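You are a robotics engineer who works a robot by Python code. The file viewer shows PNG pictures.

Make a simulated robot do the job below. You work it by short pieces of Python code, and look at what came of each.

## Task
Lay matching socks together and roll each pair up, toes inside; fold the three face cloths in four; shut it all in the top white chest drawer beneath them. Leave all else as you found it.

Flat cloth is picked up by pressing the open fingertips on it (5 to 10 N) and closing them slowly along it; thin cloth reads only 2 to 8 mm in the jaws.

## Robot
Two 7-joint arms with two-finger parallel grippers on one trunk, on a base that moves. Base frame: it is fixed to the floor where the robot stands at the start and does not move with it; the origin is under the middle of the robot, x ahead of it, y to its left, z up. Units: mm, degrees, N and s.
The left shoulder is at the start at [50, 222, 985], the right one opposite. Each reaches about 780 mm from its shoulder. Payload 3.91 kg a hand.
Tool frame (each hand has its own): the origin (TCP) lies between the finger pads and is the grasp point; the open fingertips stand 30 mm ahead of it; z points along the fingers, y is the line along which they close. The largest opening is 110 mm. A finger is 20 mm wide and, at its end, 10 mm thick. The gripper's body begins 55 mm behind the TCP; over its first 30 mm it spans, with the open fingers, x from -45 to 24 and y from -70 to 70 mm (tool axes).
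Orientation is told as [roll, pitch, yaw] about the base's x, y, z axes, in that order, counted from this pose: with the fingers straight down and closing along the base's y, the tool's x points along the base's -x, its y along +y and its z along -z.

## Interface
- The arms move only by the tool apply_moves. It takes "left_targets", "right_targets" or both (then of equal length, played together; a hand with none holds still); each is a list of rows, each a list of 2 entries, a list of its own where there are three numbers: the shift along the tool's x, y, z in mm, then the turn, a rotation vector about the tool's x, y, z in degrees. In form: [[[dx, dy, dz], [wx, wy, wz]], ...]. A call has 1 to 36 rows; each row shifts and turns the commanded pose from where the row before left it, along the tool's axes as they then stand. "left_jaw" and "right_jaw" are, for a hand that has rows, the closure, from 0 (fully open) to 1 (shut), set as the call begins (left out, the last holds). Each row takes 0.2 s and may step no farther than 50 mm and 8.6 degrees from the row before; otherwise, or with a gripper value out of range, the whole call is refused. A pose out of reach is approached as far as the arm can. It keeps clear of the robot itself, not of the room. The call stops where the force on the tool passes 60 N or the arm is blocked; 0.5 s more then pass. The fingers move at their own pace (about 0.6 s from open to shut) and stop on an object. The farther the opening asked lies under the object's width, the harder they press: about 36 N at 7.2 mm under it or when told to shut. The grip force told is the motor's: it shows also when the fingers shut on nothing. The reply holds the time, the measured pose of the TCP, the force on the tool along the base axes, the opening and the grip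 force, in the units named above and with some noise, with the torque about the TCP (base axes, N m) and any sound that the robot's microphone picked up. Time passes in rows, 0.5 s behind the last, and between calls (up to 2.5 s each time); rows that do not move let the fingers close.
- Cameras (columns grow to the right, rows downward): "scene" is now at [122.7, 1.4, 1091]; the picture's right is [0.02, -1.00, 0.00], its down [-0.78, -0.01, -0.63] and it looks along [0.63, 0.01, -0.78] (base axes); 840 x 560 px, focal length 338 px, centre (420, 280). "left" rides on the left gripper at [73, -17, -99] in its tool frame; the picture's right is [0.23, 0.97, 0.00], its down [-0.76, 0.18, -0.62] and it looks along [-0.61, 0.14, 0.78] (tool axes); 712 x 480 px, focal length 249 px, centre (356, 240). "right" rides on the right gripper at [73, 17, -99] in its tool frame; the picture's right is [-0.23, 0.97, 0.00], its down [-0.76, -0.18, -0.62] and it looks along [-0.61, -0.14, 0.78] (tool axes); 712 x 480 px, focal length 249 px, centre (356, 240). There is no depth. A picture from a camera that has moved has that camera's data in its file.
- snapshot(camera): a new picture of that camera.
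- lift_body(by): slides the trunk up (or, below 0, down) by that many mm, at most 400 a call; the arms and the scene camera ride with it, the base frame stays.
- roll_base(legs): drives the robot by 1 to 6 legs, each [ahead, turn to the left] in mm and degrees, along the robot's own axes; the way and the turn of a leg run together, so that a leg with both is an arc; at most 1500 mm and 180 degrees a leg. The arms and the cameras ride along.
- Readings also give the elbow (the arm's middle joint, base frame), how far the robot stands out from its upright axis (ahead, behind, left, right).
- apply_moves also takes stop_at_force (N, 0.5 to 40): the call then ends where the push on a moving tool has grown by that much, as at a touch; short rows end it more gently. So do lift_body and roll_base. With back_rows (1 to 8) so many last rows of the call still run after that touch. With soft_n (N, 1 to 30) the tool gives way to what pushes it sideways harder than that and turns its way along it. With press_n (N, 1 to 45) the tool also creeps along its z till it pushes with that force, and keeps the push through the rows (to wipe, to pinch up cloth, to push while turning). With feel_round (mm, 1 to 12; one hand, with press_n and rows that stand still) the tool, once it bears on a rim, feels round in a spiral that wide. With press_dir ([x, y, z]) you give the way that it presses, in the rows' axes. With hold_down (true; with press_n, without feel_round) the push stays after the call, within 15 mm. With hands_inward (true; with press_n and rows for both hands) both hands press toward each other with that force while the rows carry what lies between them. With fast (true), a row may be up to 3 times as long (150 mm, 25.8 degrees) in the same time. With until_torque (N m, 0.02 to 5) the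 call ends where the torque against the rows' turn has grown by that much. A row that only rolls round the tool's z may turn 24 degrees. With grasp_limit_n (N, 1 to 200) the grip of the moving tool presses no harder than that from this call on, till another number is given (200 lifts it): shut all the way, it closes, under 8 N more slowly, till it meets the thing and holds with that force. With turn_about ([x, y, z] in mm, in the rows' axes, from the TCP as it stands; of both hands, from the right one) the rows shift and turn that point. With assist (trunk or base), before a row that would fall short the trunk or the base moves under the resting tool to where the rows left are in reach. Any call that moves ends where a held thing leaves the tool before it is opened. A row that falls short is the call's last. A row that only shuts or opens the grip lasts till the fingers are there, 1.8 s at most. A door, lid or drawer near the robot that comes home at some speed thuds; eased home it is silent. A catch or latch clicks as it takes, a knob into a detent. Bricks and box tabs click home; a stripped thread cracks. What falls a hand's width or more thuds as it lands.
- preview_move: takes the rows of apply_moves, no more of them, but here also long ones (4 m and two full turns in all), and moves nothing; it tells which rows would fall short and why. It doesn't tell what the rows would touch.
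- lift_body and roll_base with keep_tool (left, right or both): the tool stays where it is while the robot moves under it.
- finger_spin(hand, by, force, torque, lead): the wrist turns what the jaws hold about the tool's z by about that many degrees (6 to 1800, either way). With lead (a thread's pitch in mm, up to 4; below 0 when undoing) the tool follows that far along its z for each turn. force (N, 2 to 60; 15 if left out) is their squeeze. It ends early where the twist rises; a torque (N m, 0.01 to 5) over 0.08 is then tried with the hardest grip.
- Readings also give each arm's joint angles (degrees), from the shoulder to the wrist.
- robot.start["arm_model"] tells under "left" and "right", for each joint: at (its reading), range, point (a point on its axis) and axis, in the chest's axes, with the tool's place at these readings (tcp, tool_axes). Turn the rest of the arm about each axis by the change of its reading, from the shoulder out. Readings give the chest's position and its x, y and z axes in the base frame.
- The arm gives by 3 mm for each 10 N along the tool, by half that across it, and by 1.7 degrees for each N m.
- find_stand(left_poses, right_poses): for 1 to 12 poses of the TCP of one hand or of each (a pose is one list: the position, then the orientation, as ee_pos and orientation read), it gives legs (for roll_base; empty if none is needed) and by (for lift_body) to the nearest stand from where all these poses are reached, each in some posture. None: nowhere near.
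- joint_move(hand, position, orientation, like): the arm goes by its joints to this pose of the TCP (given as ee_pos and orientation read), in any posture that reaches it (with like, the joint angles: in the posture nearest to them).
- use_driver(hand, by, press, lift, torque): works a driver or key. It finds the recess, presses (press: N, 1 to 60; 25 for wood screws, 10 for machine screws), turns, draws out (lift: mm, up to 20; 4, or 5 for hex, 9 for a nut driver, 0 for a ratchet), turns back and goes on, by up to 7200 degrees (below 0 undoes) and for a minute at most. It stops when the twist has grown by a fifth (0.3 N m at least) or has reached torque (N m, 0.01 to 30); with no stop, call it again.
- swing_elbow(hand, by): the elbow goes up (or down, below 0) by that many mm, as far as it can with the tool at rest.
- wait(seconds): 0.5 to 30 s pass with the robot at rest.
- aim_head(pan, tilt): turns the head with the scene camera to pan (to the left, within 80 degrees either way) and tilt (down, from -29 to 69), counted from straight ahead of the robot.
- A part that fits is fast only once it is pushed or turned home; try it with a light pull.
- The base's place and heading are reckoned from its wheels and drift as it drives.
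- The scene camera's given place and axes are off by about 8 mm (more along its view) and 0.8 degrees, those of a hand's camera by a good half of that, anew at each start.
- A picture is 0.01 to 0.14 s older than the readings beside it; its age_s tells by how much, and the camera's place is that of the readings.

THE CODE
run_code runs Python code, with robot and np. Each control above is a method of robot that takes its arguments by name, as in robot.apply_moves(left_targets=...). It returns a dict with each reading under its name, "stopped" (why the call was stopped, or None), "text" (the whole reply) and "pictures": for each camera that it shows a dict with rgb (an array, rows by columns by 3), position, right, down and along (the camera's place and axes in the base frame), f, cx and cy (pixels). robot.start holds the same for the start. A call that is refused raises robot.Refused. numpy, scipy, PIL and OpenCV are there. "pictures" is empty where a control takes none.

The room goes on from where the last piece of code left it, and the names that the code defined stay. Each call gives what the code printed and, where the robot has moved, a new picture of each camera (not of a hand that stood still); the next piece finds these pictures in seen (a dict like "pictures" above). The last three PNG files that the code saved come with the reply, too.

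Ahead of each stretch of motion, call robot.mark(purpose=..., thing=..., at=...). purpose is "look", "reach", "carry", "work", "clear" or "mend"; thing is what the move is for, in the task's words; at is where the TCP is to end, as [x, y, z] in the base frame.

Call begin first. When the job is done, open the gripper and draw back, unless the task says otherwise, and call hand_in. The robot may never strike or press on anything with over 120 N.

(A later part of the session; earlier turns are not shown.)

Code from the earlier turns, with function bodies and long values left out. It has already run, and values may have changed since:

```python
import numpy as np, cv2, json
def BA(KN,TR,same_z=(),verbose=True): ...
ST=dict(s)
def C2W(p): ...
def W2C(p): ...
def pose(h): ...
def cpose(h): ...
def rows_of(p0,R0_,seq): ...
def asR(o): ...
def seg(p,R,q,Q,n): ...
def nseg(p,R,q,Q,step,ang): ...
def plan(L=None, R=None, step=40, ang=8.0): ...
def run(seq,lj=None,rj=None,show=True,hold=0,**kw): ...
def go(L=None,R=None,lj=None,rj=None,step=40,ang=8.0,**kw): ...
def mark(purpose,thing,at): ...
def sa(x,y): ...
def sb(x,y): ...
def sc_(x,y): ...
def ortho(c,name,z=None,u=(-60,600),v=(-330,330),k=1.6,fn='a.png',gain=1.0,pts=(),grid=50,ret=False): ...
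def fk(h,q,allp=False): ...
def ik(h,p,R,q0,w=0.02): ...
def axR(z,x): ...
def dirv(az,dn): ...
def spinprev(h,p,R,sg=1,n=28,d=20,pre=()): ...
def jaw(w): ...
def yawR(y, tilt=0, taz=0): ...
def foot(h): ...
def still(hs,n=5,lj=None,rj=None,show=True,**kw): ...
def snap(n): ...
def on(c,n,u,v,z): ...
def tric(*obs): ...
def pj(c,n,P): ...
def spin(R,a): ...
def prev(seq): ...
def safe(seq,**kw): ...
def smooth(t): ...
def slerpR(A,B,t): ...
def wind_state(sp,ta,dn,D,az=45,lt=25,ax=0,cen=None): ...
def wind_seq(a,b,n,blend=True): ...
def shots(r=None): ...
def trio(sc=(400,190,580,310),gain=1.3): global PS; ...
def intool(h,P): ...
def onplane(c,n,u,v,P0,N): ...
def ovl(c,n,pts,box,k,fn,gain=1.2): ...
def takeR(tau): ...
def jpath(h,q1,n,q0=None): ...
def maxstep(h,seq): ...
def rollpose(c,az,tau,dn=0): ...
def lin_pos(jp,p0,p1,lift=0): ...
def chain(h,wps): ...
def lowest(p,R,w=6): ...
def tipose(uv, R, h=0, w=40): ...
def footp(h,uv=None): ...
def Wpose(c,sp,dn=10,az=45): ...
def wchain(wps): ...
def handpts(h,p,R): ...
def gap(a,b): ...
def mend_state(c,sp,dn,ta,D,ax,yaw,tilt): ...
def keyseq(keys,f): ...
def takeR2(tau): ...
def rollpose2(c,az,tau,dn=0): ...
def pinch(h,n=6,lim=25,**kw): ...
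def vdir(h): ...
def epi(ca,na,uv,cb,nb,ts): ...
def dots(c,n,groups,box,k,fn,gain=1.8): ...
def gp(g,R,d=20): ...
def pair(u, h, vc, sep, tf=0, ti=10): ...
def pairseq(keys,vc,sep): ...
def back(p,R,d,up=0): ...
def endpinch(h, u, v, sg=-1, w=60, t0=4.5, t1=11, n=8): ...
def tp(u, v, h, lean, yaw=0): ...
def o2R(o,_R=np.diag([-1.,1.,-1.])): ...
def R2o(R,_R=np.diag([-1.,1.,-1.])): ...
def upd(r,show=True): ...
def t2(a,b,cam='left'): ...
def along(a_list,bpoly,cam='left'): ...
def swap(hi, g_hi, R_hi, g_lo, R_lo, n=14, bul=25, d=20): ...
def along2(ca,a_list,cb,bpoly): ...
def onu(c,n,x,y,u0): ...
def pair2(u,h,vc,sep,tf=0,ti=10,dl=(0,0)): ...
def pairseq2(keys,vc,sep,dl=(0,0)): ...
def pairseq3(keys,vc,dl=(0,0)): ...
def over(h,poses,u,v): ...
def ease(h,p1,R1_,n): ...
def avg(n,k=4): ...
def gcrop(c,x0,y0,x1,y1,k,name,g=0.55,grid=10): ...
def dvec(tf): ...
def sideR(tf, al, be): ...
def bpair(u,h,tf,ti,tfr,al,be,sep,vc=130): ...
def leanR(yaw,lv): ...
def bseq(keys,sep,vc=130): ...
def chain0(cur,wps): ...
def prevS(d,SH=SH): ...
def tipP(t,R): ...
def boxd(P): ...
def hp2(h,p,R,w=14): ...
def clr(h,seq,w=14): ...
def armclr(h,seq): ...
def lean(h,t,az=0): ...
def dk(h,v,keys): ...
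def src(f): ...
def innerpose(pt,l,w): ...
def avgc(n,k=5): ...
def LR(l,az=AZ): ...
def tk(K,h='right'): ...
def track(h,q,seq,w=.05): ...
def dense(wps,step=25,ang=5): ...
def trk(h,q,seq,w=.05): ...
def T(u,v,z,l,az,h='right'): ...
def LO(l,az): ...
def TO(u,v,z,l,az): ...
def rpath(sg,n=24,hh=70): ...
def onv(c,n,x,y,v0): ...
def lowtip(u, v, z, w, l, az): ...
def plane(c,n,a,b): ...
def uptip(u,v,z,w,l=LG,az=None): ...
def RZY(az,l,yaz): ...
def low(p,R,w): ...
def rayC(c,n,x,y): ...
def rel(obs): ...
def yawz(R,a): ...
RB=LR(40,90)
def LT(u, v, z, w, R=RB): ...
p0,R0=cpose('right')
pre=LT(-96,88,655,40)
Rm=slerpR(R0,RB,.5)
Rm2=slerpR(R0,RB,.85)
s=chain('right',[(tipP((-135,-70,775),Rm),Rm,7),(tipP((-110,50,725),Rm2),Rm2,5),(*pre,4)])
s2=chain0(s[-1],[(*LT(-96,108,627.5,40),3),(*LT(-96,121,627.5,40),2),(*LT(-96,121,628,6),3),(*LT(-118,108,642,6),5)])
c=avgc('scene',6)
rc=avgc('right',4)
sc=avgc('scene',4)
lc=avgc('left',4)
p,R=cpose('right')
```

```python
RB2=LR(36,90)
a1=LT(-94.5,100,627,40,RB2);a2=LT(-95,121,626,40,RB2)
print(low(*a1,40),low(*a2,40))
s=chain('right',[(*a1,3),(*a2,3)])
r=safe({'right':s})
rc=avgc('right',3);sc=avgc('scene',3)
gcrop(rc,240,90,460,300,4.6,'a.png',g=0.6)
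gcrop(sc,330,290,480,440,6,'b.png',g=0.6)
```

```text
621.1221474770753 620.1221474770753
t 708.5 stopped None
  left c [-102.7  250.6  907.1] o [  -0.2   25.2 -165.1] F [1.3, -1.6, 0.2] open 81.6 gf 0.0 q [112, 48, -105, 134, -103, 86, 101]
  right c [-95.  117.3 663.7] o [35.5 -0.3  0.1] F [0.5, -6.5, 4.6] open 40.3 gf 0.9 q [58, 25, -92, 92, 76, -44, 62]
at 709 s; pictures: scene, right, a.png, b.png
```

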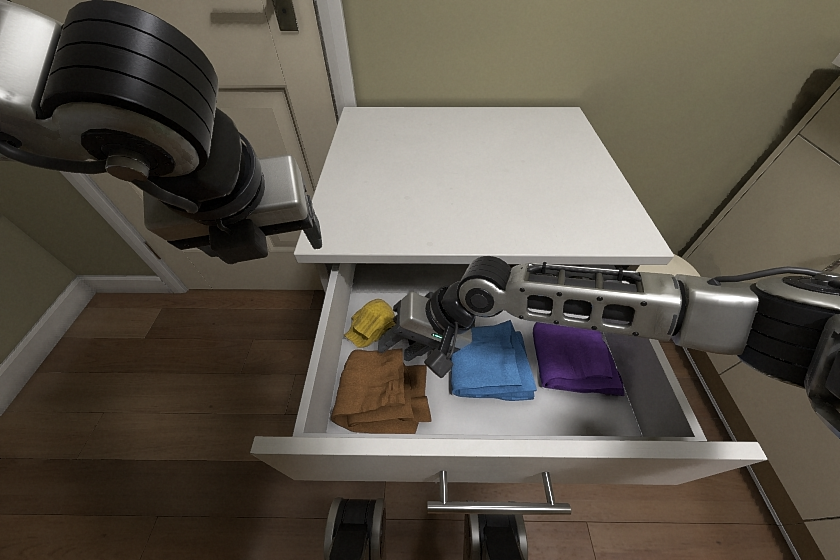

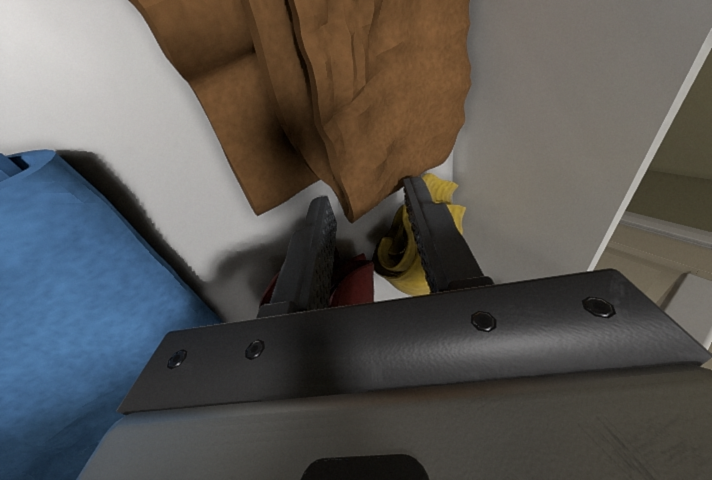

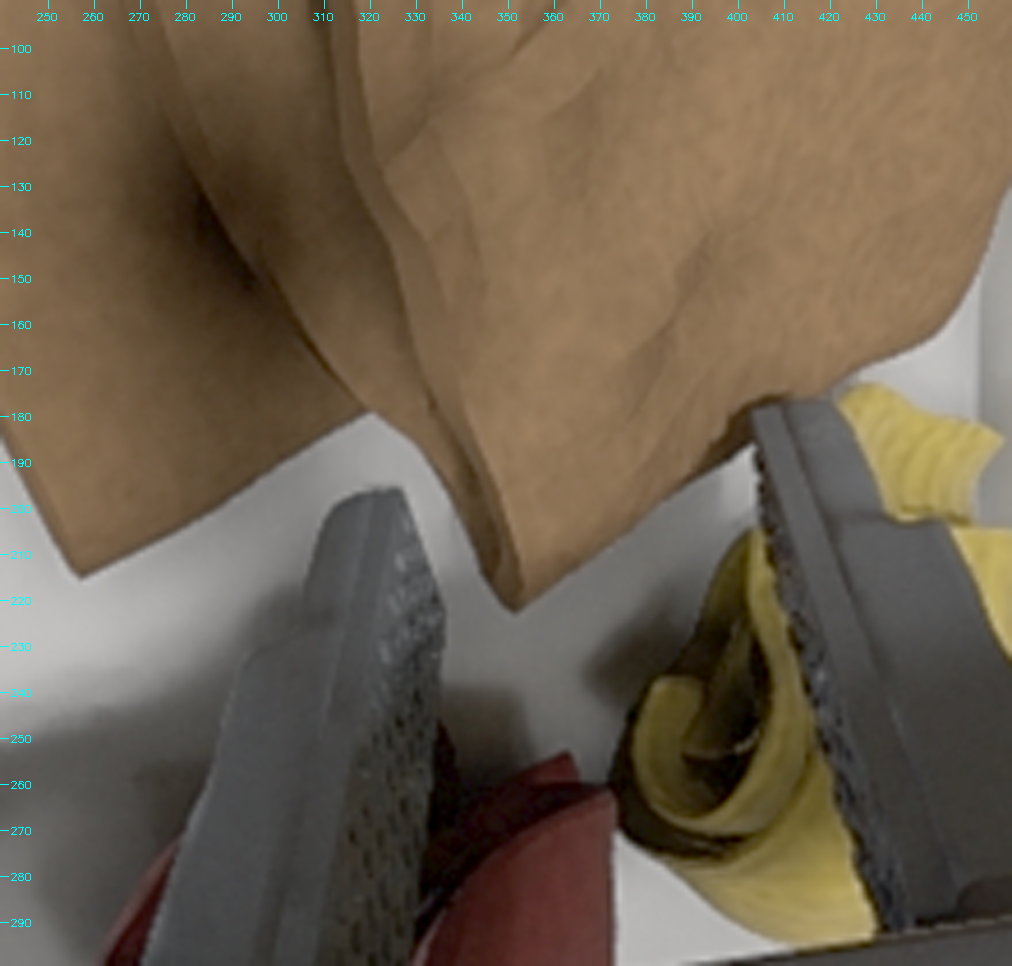

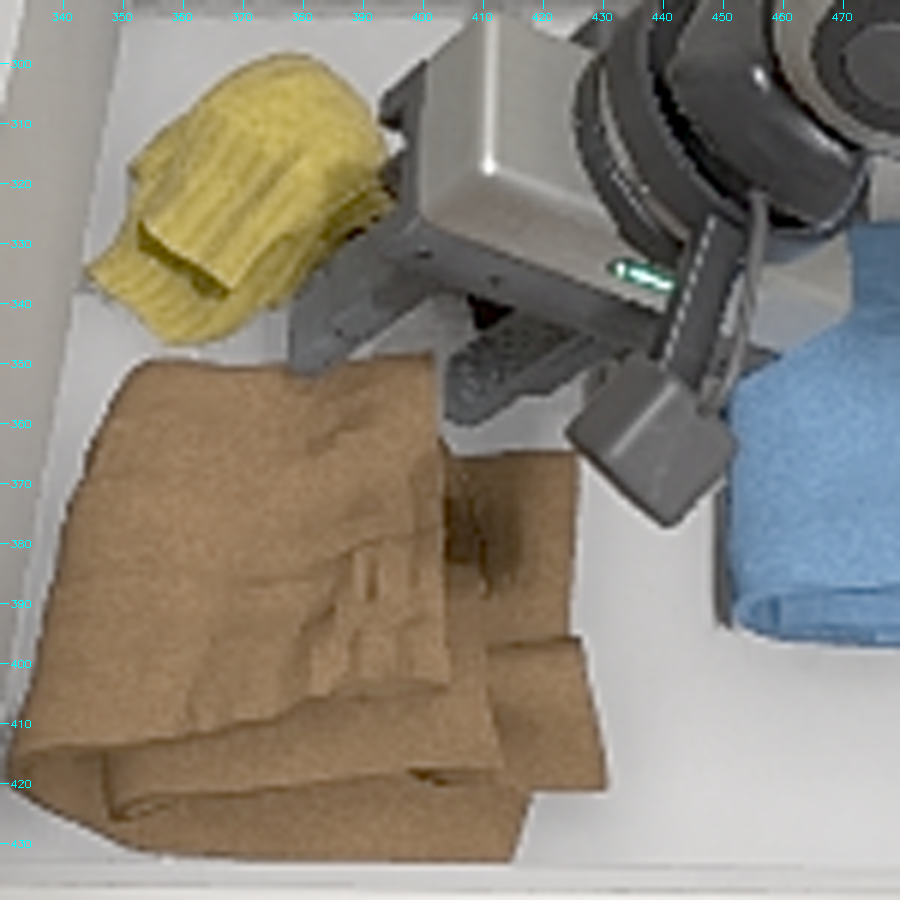

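```python
Ra=LR(27,90);Rb=LR(23,90)
b1=LT(-96,119,625,26,Ra);b2=LT(-96,118,624.4,8,Rb)
print(low(*b1,26),low(*b2,8))
r=run({'right':chain('right',[(*b1,2)])},rj=jaw(26),show=False)
r=run({'right':chain('right',[(*b2,2)])},rj=1,hold=3,grasp_limit_n=25)
rc=avgc('right',3);sc=avgc('scene',3)
gcrop(rc,240,90,460,300,4.6,'a.png',g=0.6)
gcrop(sc,330,290,480,440,6,'b.png',g=0.6)
```

```text
620.4600950026046 620.4926887151072
t 710.5 stopped None
  left c [-102.8  251.   907.1] o [  -0.1   25.2 -165.1] F [1.5, -1.6, 0.9] open 81.6 gf 0.0 q [112, 48, -105, 134, -104, 86, 101]
  right c [-95.6 108.7 655.2] o [23.3  0.2 -0.3] F [-0.3, 2.7, 9.6] open 6.5 gf 23.3 q [62, 20, -96, 90, 71, -53, 71]
at 710 s; pictures: scene, right, a.png, b.png
```

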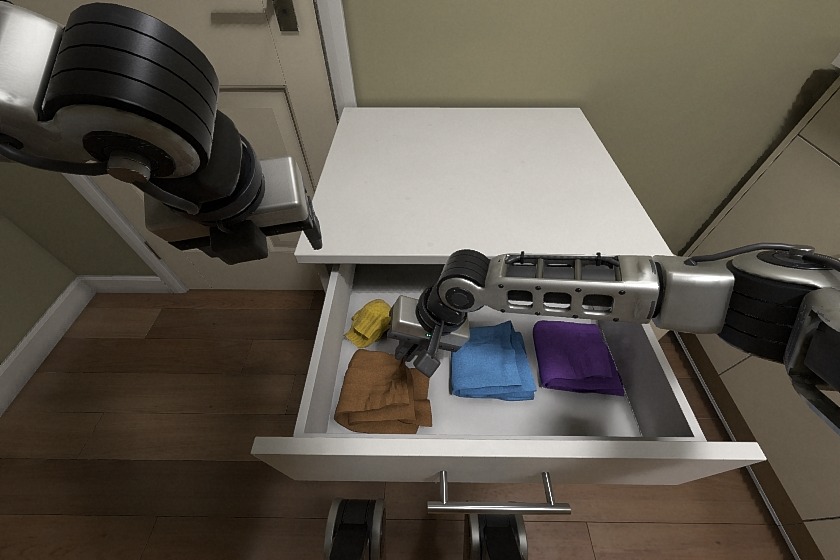

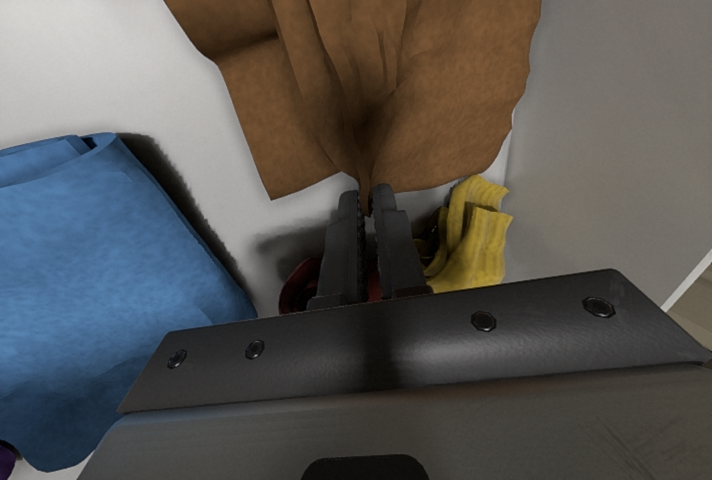

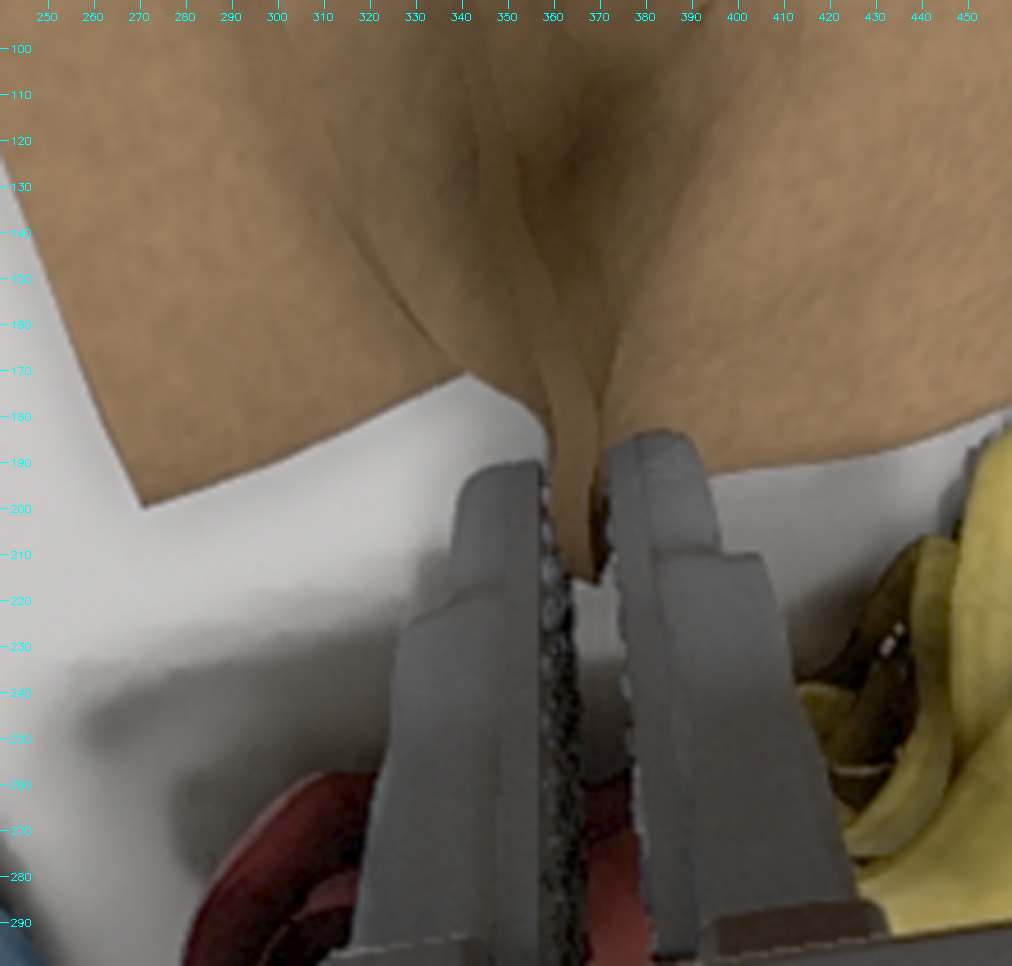

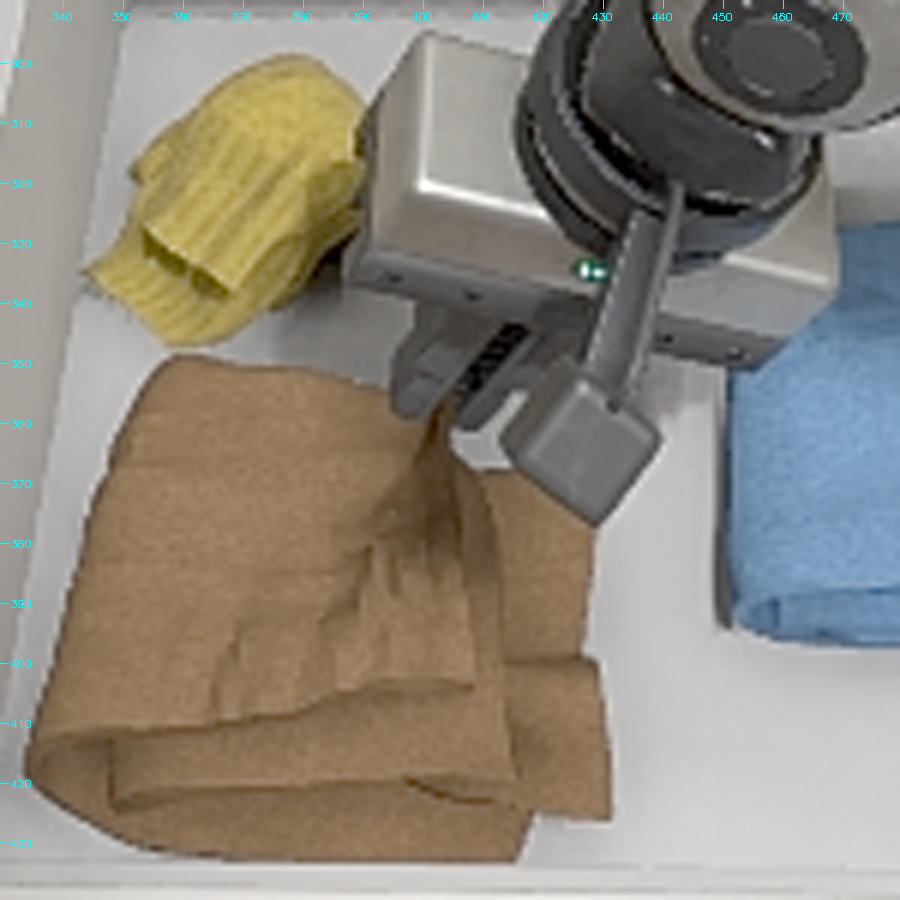

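```python
Rc1=LR(32,90);Rc2=LR(38,90)
s=chain('right',[(*LT(-96,118,648,6.5,Rc1),3),(*LT(-110,104,652,6.5,Rc2),3)])
r=safe({'right':s})
rc=avgc('right',3);sc=avgc('scene',3);lc=avgc('left',3)
gcrop(rc,200,0,560,260,3,'a.png',g=0.6)
gcrop(sc,330,290,480,440,6,'b.png',g=0.6)
gcrop(lc,330,180,470,320,6,'c.png',g=0.7)
```

```text
t 712.2 stopped None
  left c [-102.5  251.   907. ] o [  -0.1   25.2 -165. ] F [1.4, -1.6, 0.8] open 81.6 gf 0.0 q [112, 48, -105, 134, -103, 86, 101]
  right c [-111.    86.6  673.9] o [37.   0.1 -0.1] F [0.7, -0.7, -0.3] open 4.1 gf 23.0 q [58, 32, -92, 99, 76, -42, 62]
at 712 s; pictures: scene, right, a.png, b.png, c.png
```

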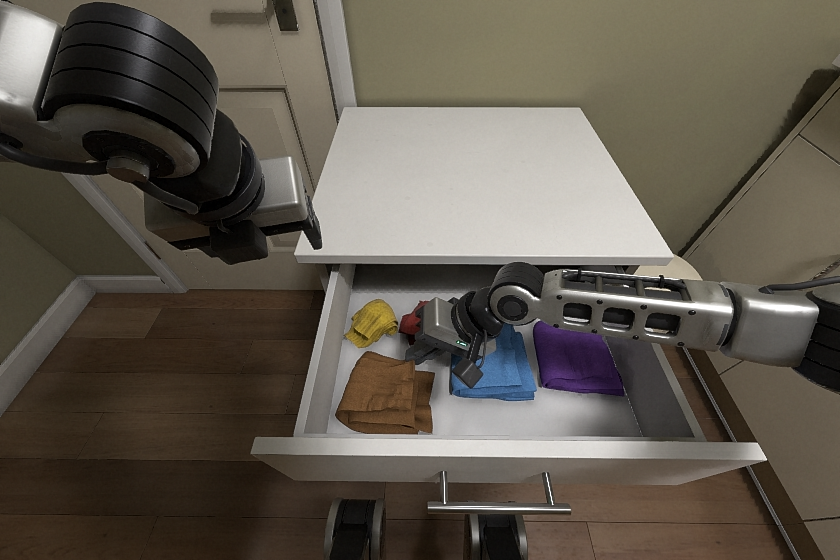

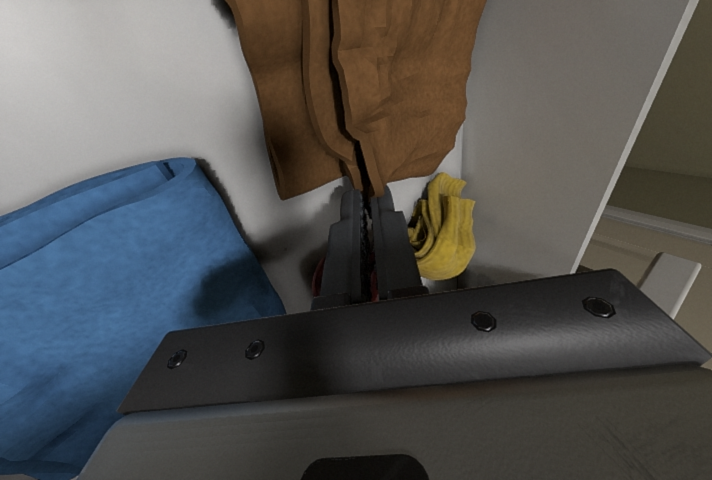

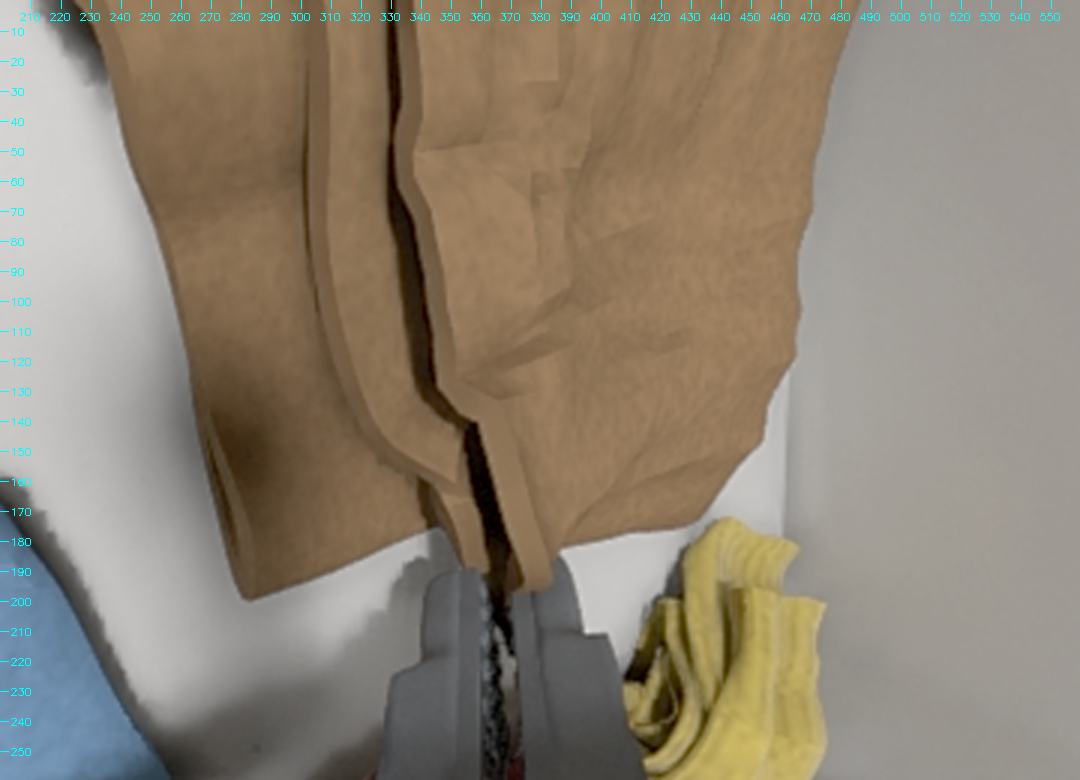

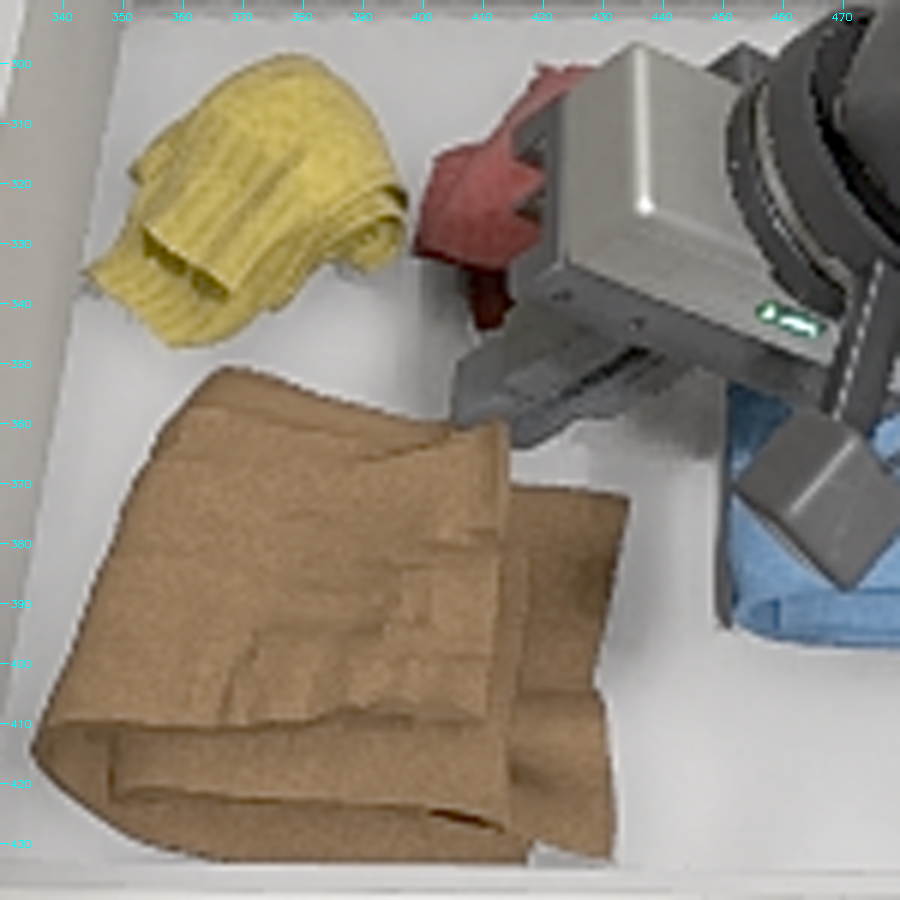

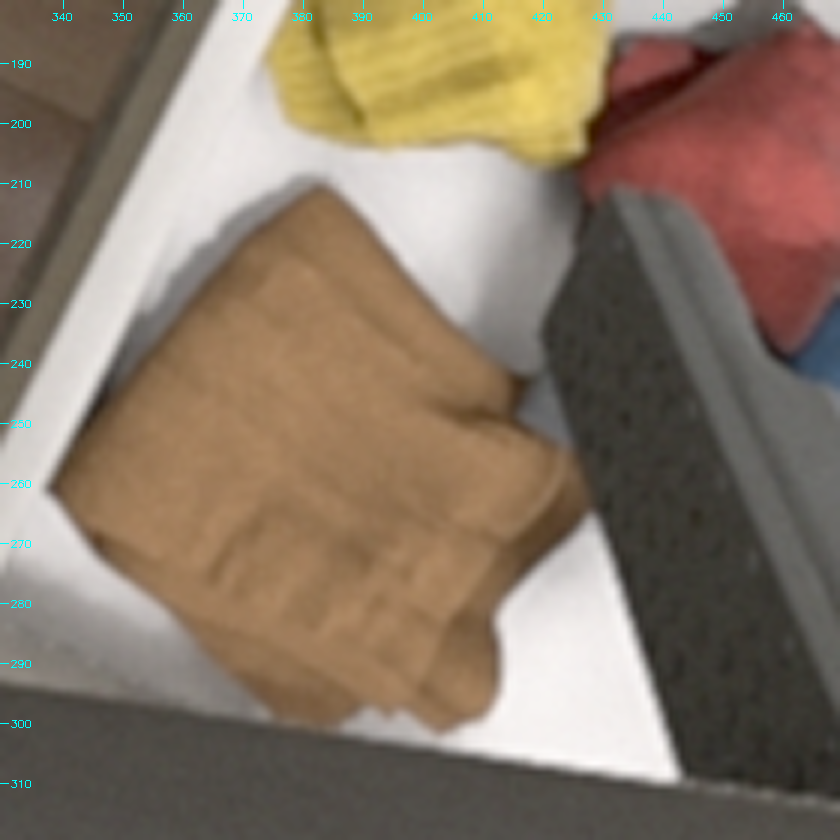

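```python
s=chain('right',[(*LT(-114,110,682,4,Rc2),3)])
r=safe({'right':s})
rc=avgc('right',3);sc=avgc('scene',3);lc=avgc('left',3)
gcrop(rc,200,0,560,260,3,'a.png',g=0.6)
gcrop(sc,330,290,480,440,6,'b.png',g=0.6)
gcrop(lc,330,180,470,320,6,'c.png',g=0.7)
```

```text
t 713.3 stopped None
  left c [-102.4  250.9  907.1] o [  -0.1   25.2 -165.1] F [1.5, -1.4, 1.0] open 81.6 gf 0.0 q [112, 48, -105, 134, -103, 86, 101]
  right c [-114.    92.4  706. ] o [38.2  0.   0.4] F [-0.5, -0.2, 0.4] open 4.1 gf 22.9 q [61, 33, -91, 104, 77, -44, 65]
at 713 s; pictures: scene, right, a.png, b.png, c.png
```

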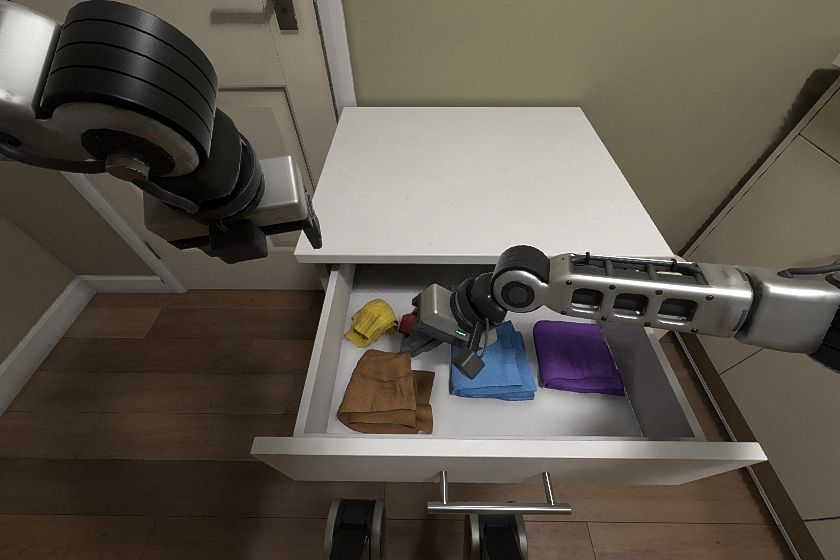

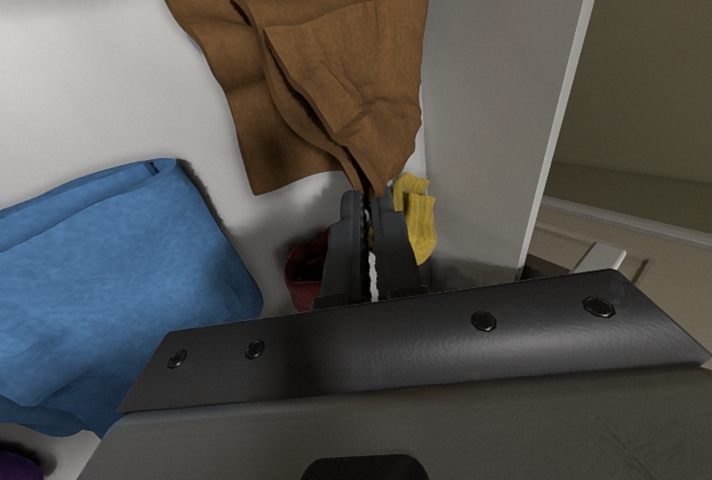

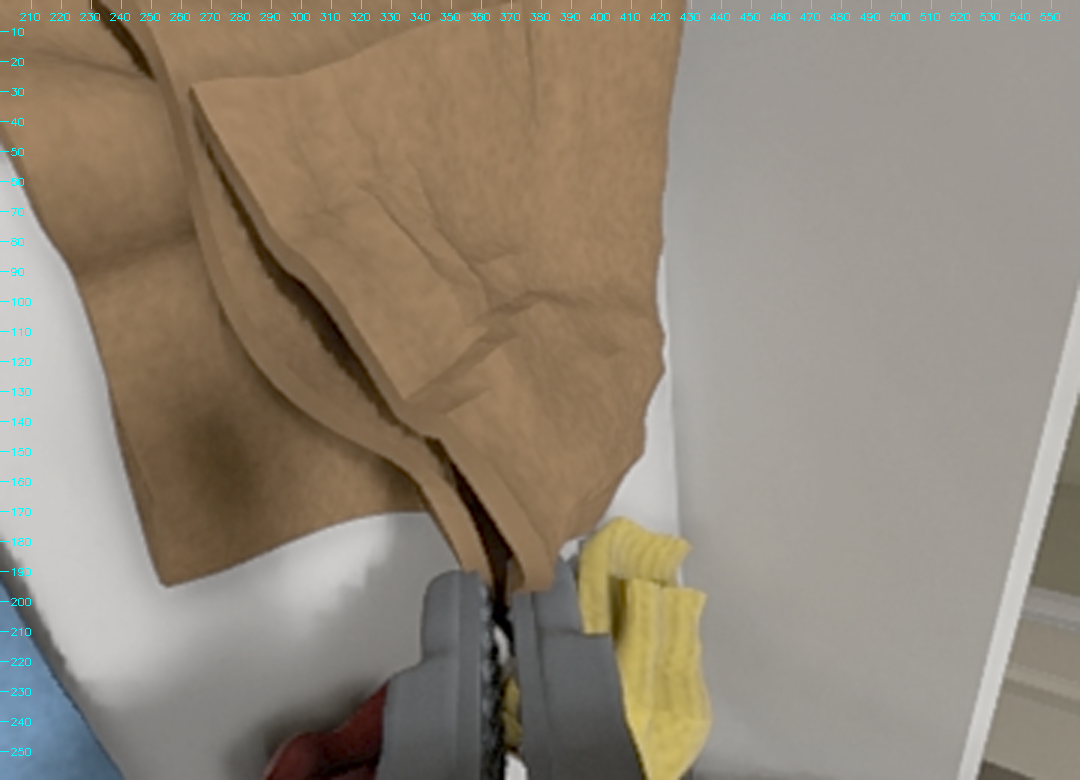

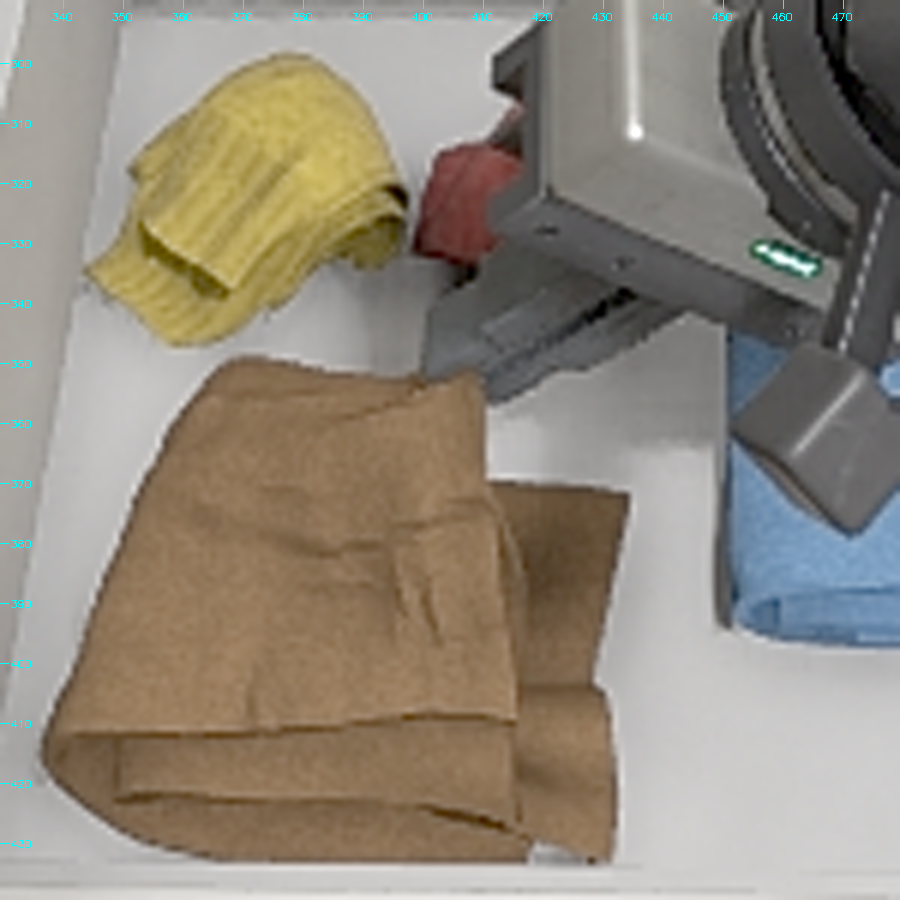

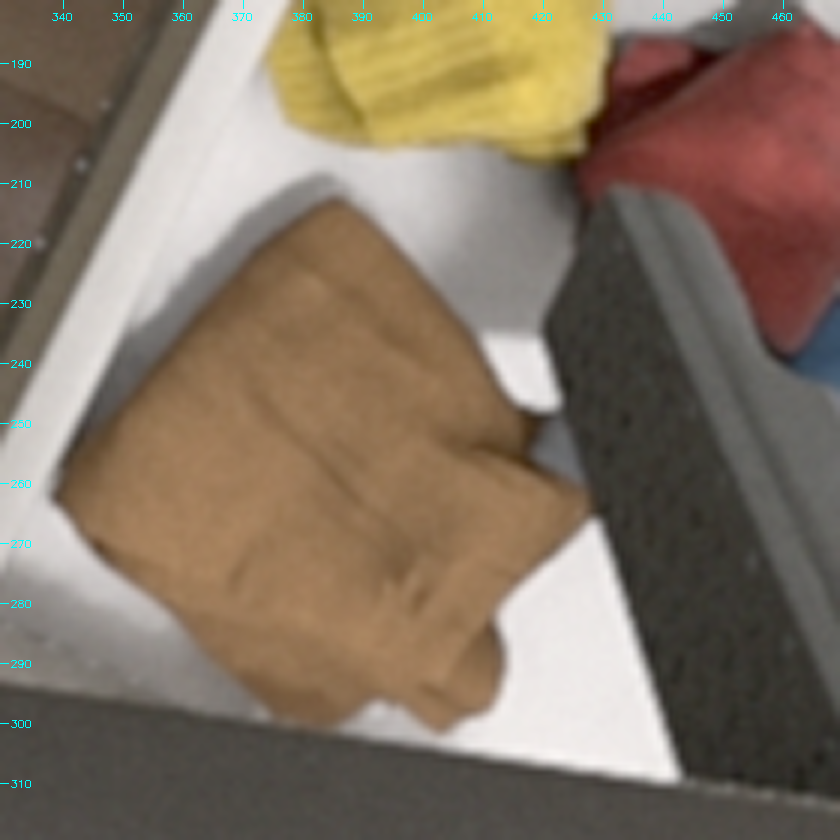

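```python
s=chain('right',[(*LT(-124,88,680,4,Rc2),3)])
r=safe({'right':s})
rc=avgc('right',3);sc=avgc('scene',3);lc=avgc('left',3)
gcrop(rc,200,0,560,260,3,'a.png',g=0.6)
gcrop(sc,330,290,480,440,6,'b.png',g=0.6)
gcrop(lc,330,180,470,320,6,'c.png',g=0.7)
```

```text
t 714.4 stopped None
  left c [-102.4  251.   906.9] o [  -0.1   25.2 -165. ] F [1.5, -1.3, 0.9] open 81.6 gf 0.1 q [112, 48, -105, 134, -103, 86, 101]
  right c [-123.8   71.   705.5] o [38.2  0.  -0.1] F [0.3, -0.7, -0.8] open 4.1 gf 22.8 q [60, 38, -91, 108, 77, -43, 65]
at 714 s; pictures: scene, right, a.png, b.png, c.png
```

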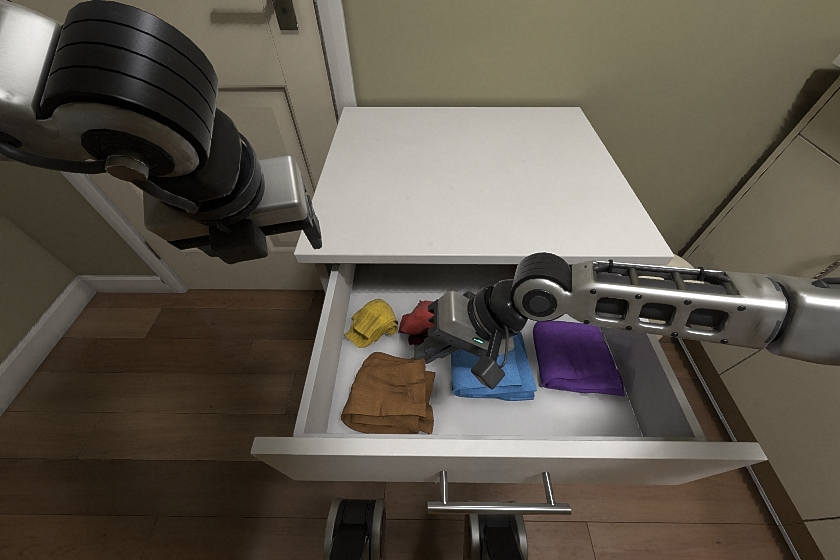

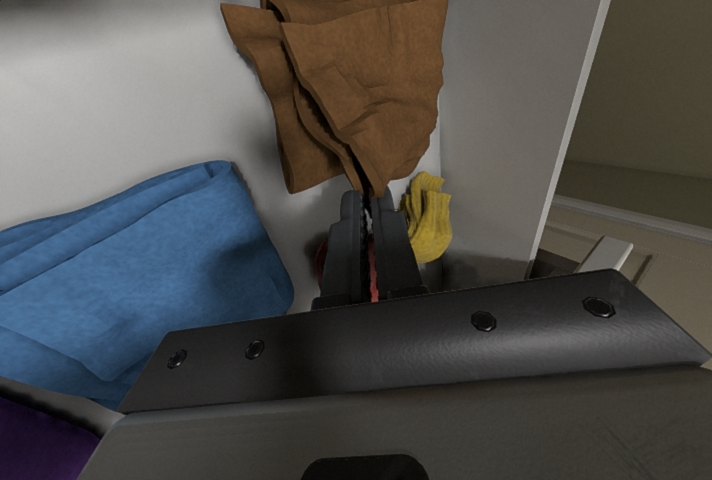

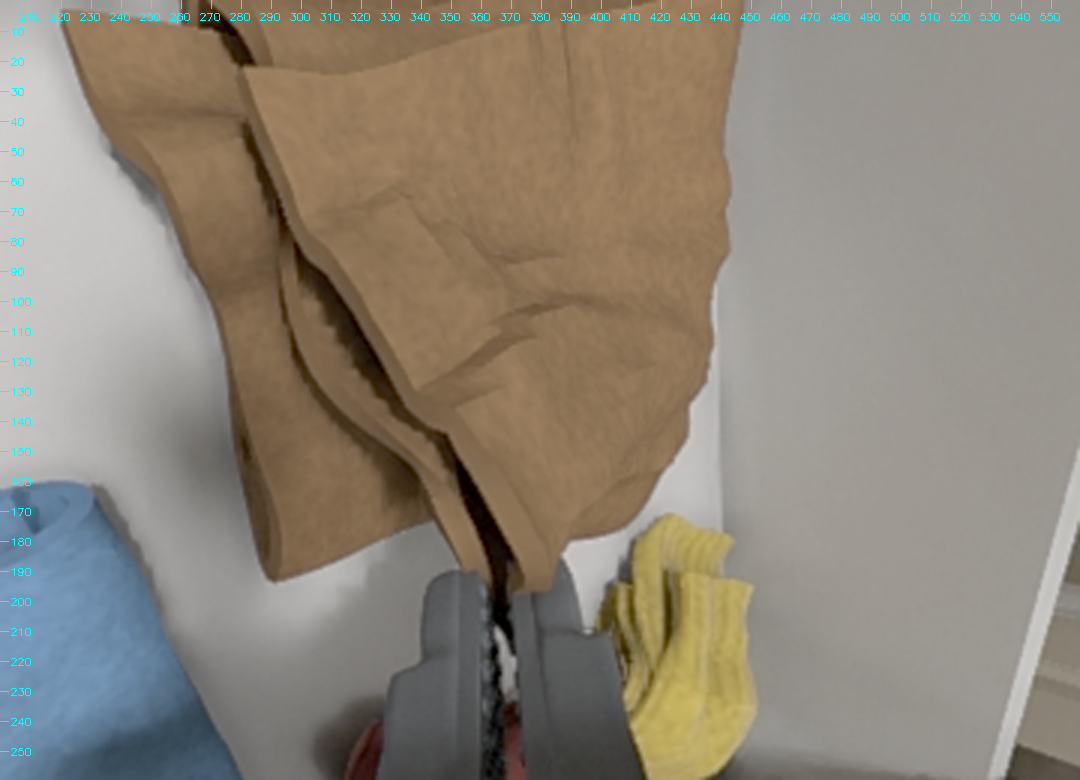

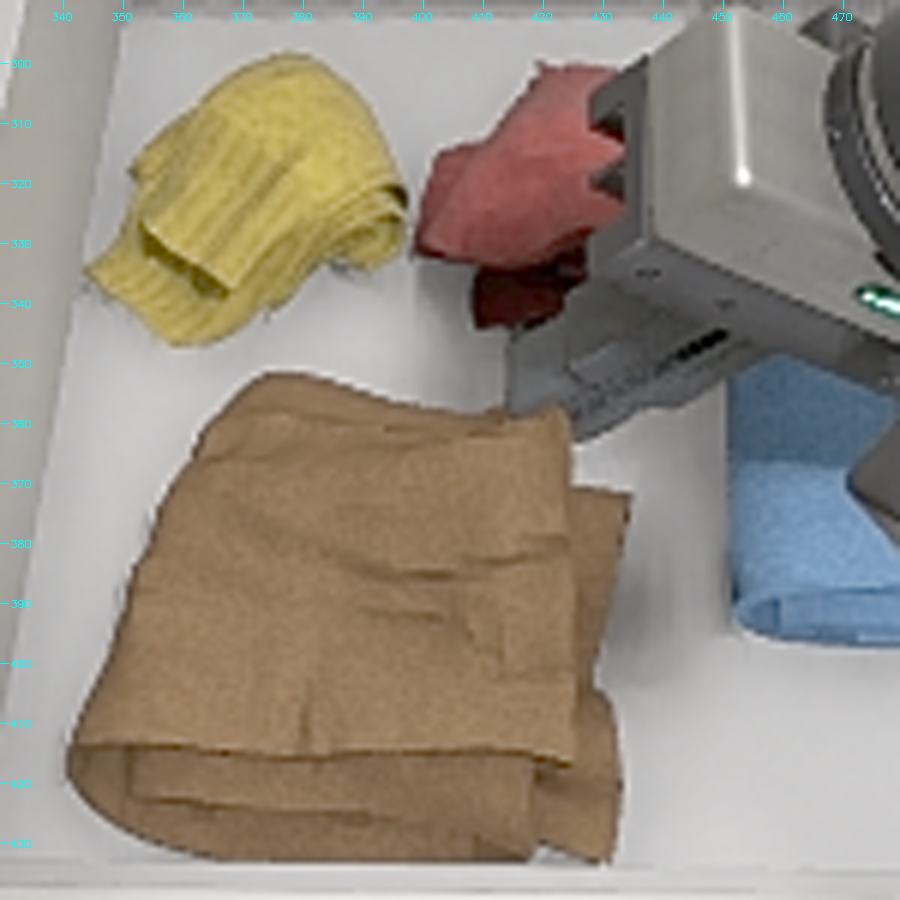

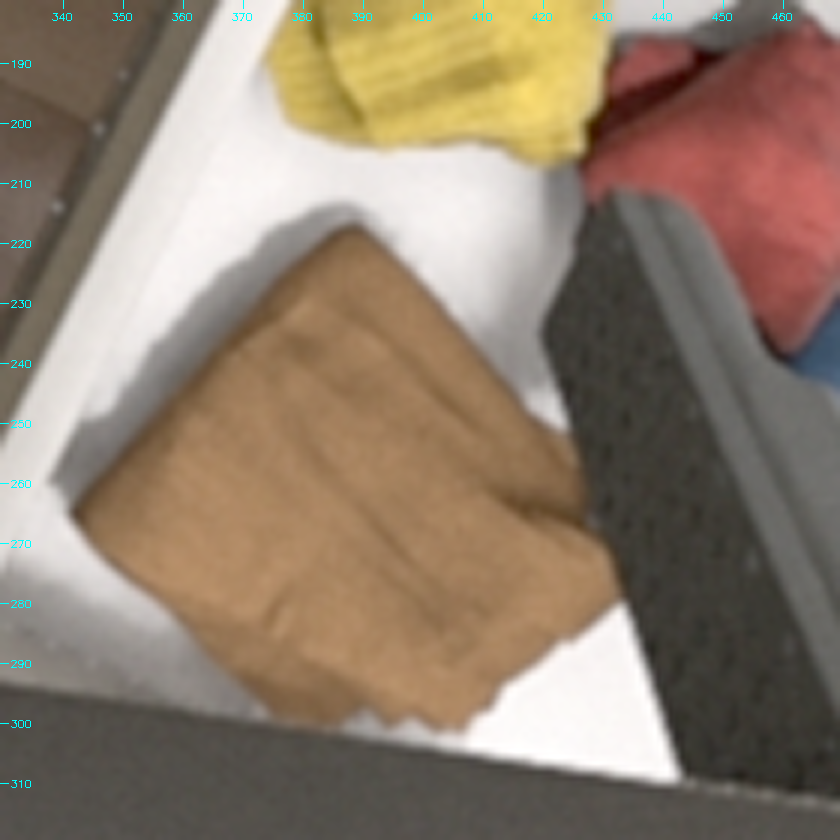

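```python
s=chain('right',[(*LT(-124,80,662,4,Rc2),2),(*LT(-121,75,640,4,Rc2),3)])
r=safe({'right':s})
rc=avgc('right',3);sc=avgc('scene',3);lc=avgc('left',3)
gcrop(rc,200,0,560,260,3,'a.png',g=0.6)
gcrop(sc,330,290,480,440,6,'b.png',g=0.6)
gcrop(lc,330,180,470,320,6,'c.png',g=0.7)
```

```text
t 715.9 stopped None
  left c [-102.5  251.   907. ] o [  -0.1   25.2 -165.1] F [1.5, -1.4, 0.9] open 81.6 gf 0.0 q [112, 48, -105, 134, -103, 86, 101]
  right c [-121.2   58.6  664.4] o [37.6  0.   0. ] F [0.8, -1.3, 1.2] open 4.1 gf 22.4 q [56, 38, -93, 102, 77, -40, 58]
at 716 s; pictures: scene, right, a.png, b.png, c.png
```

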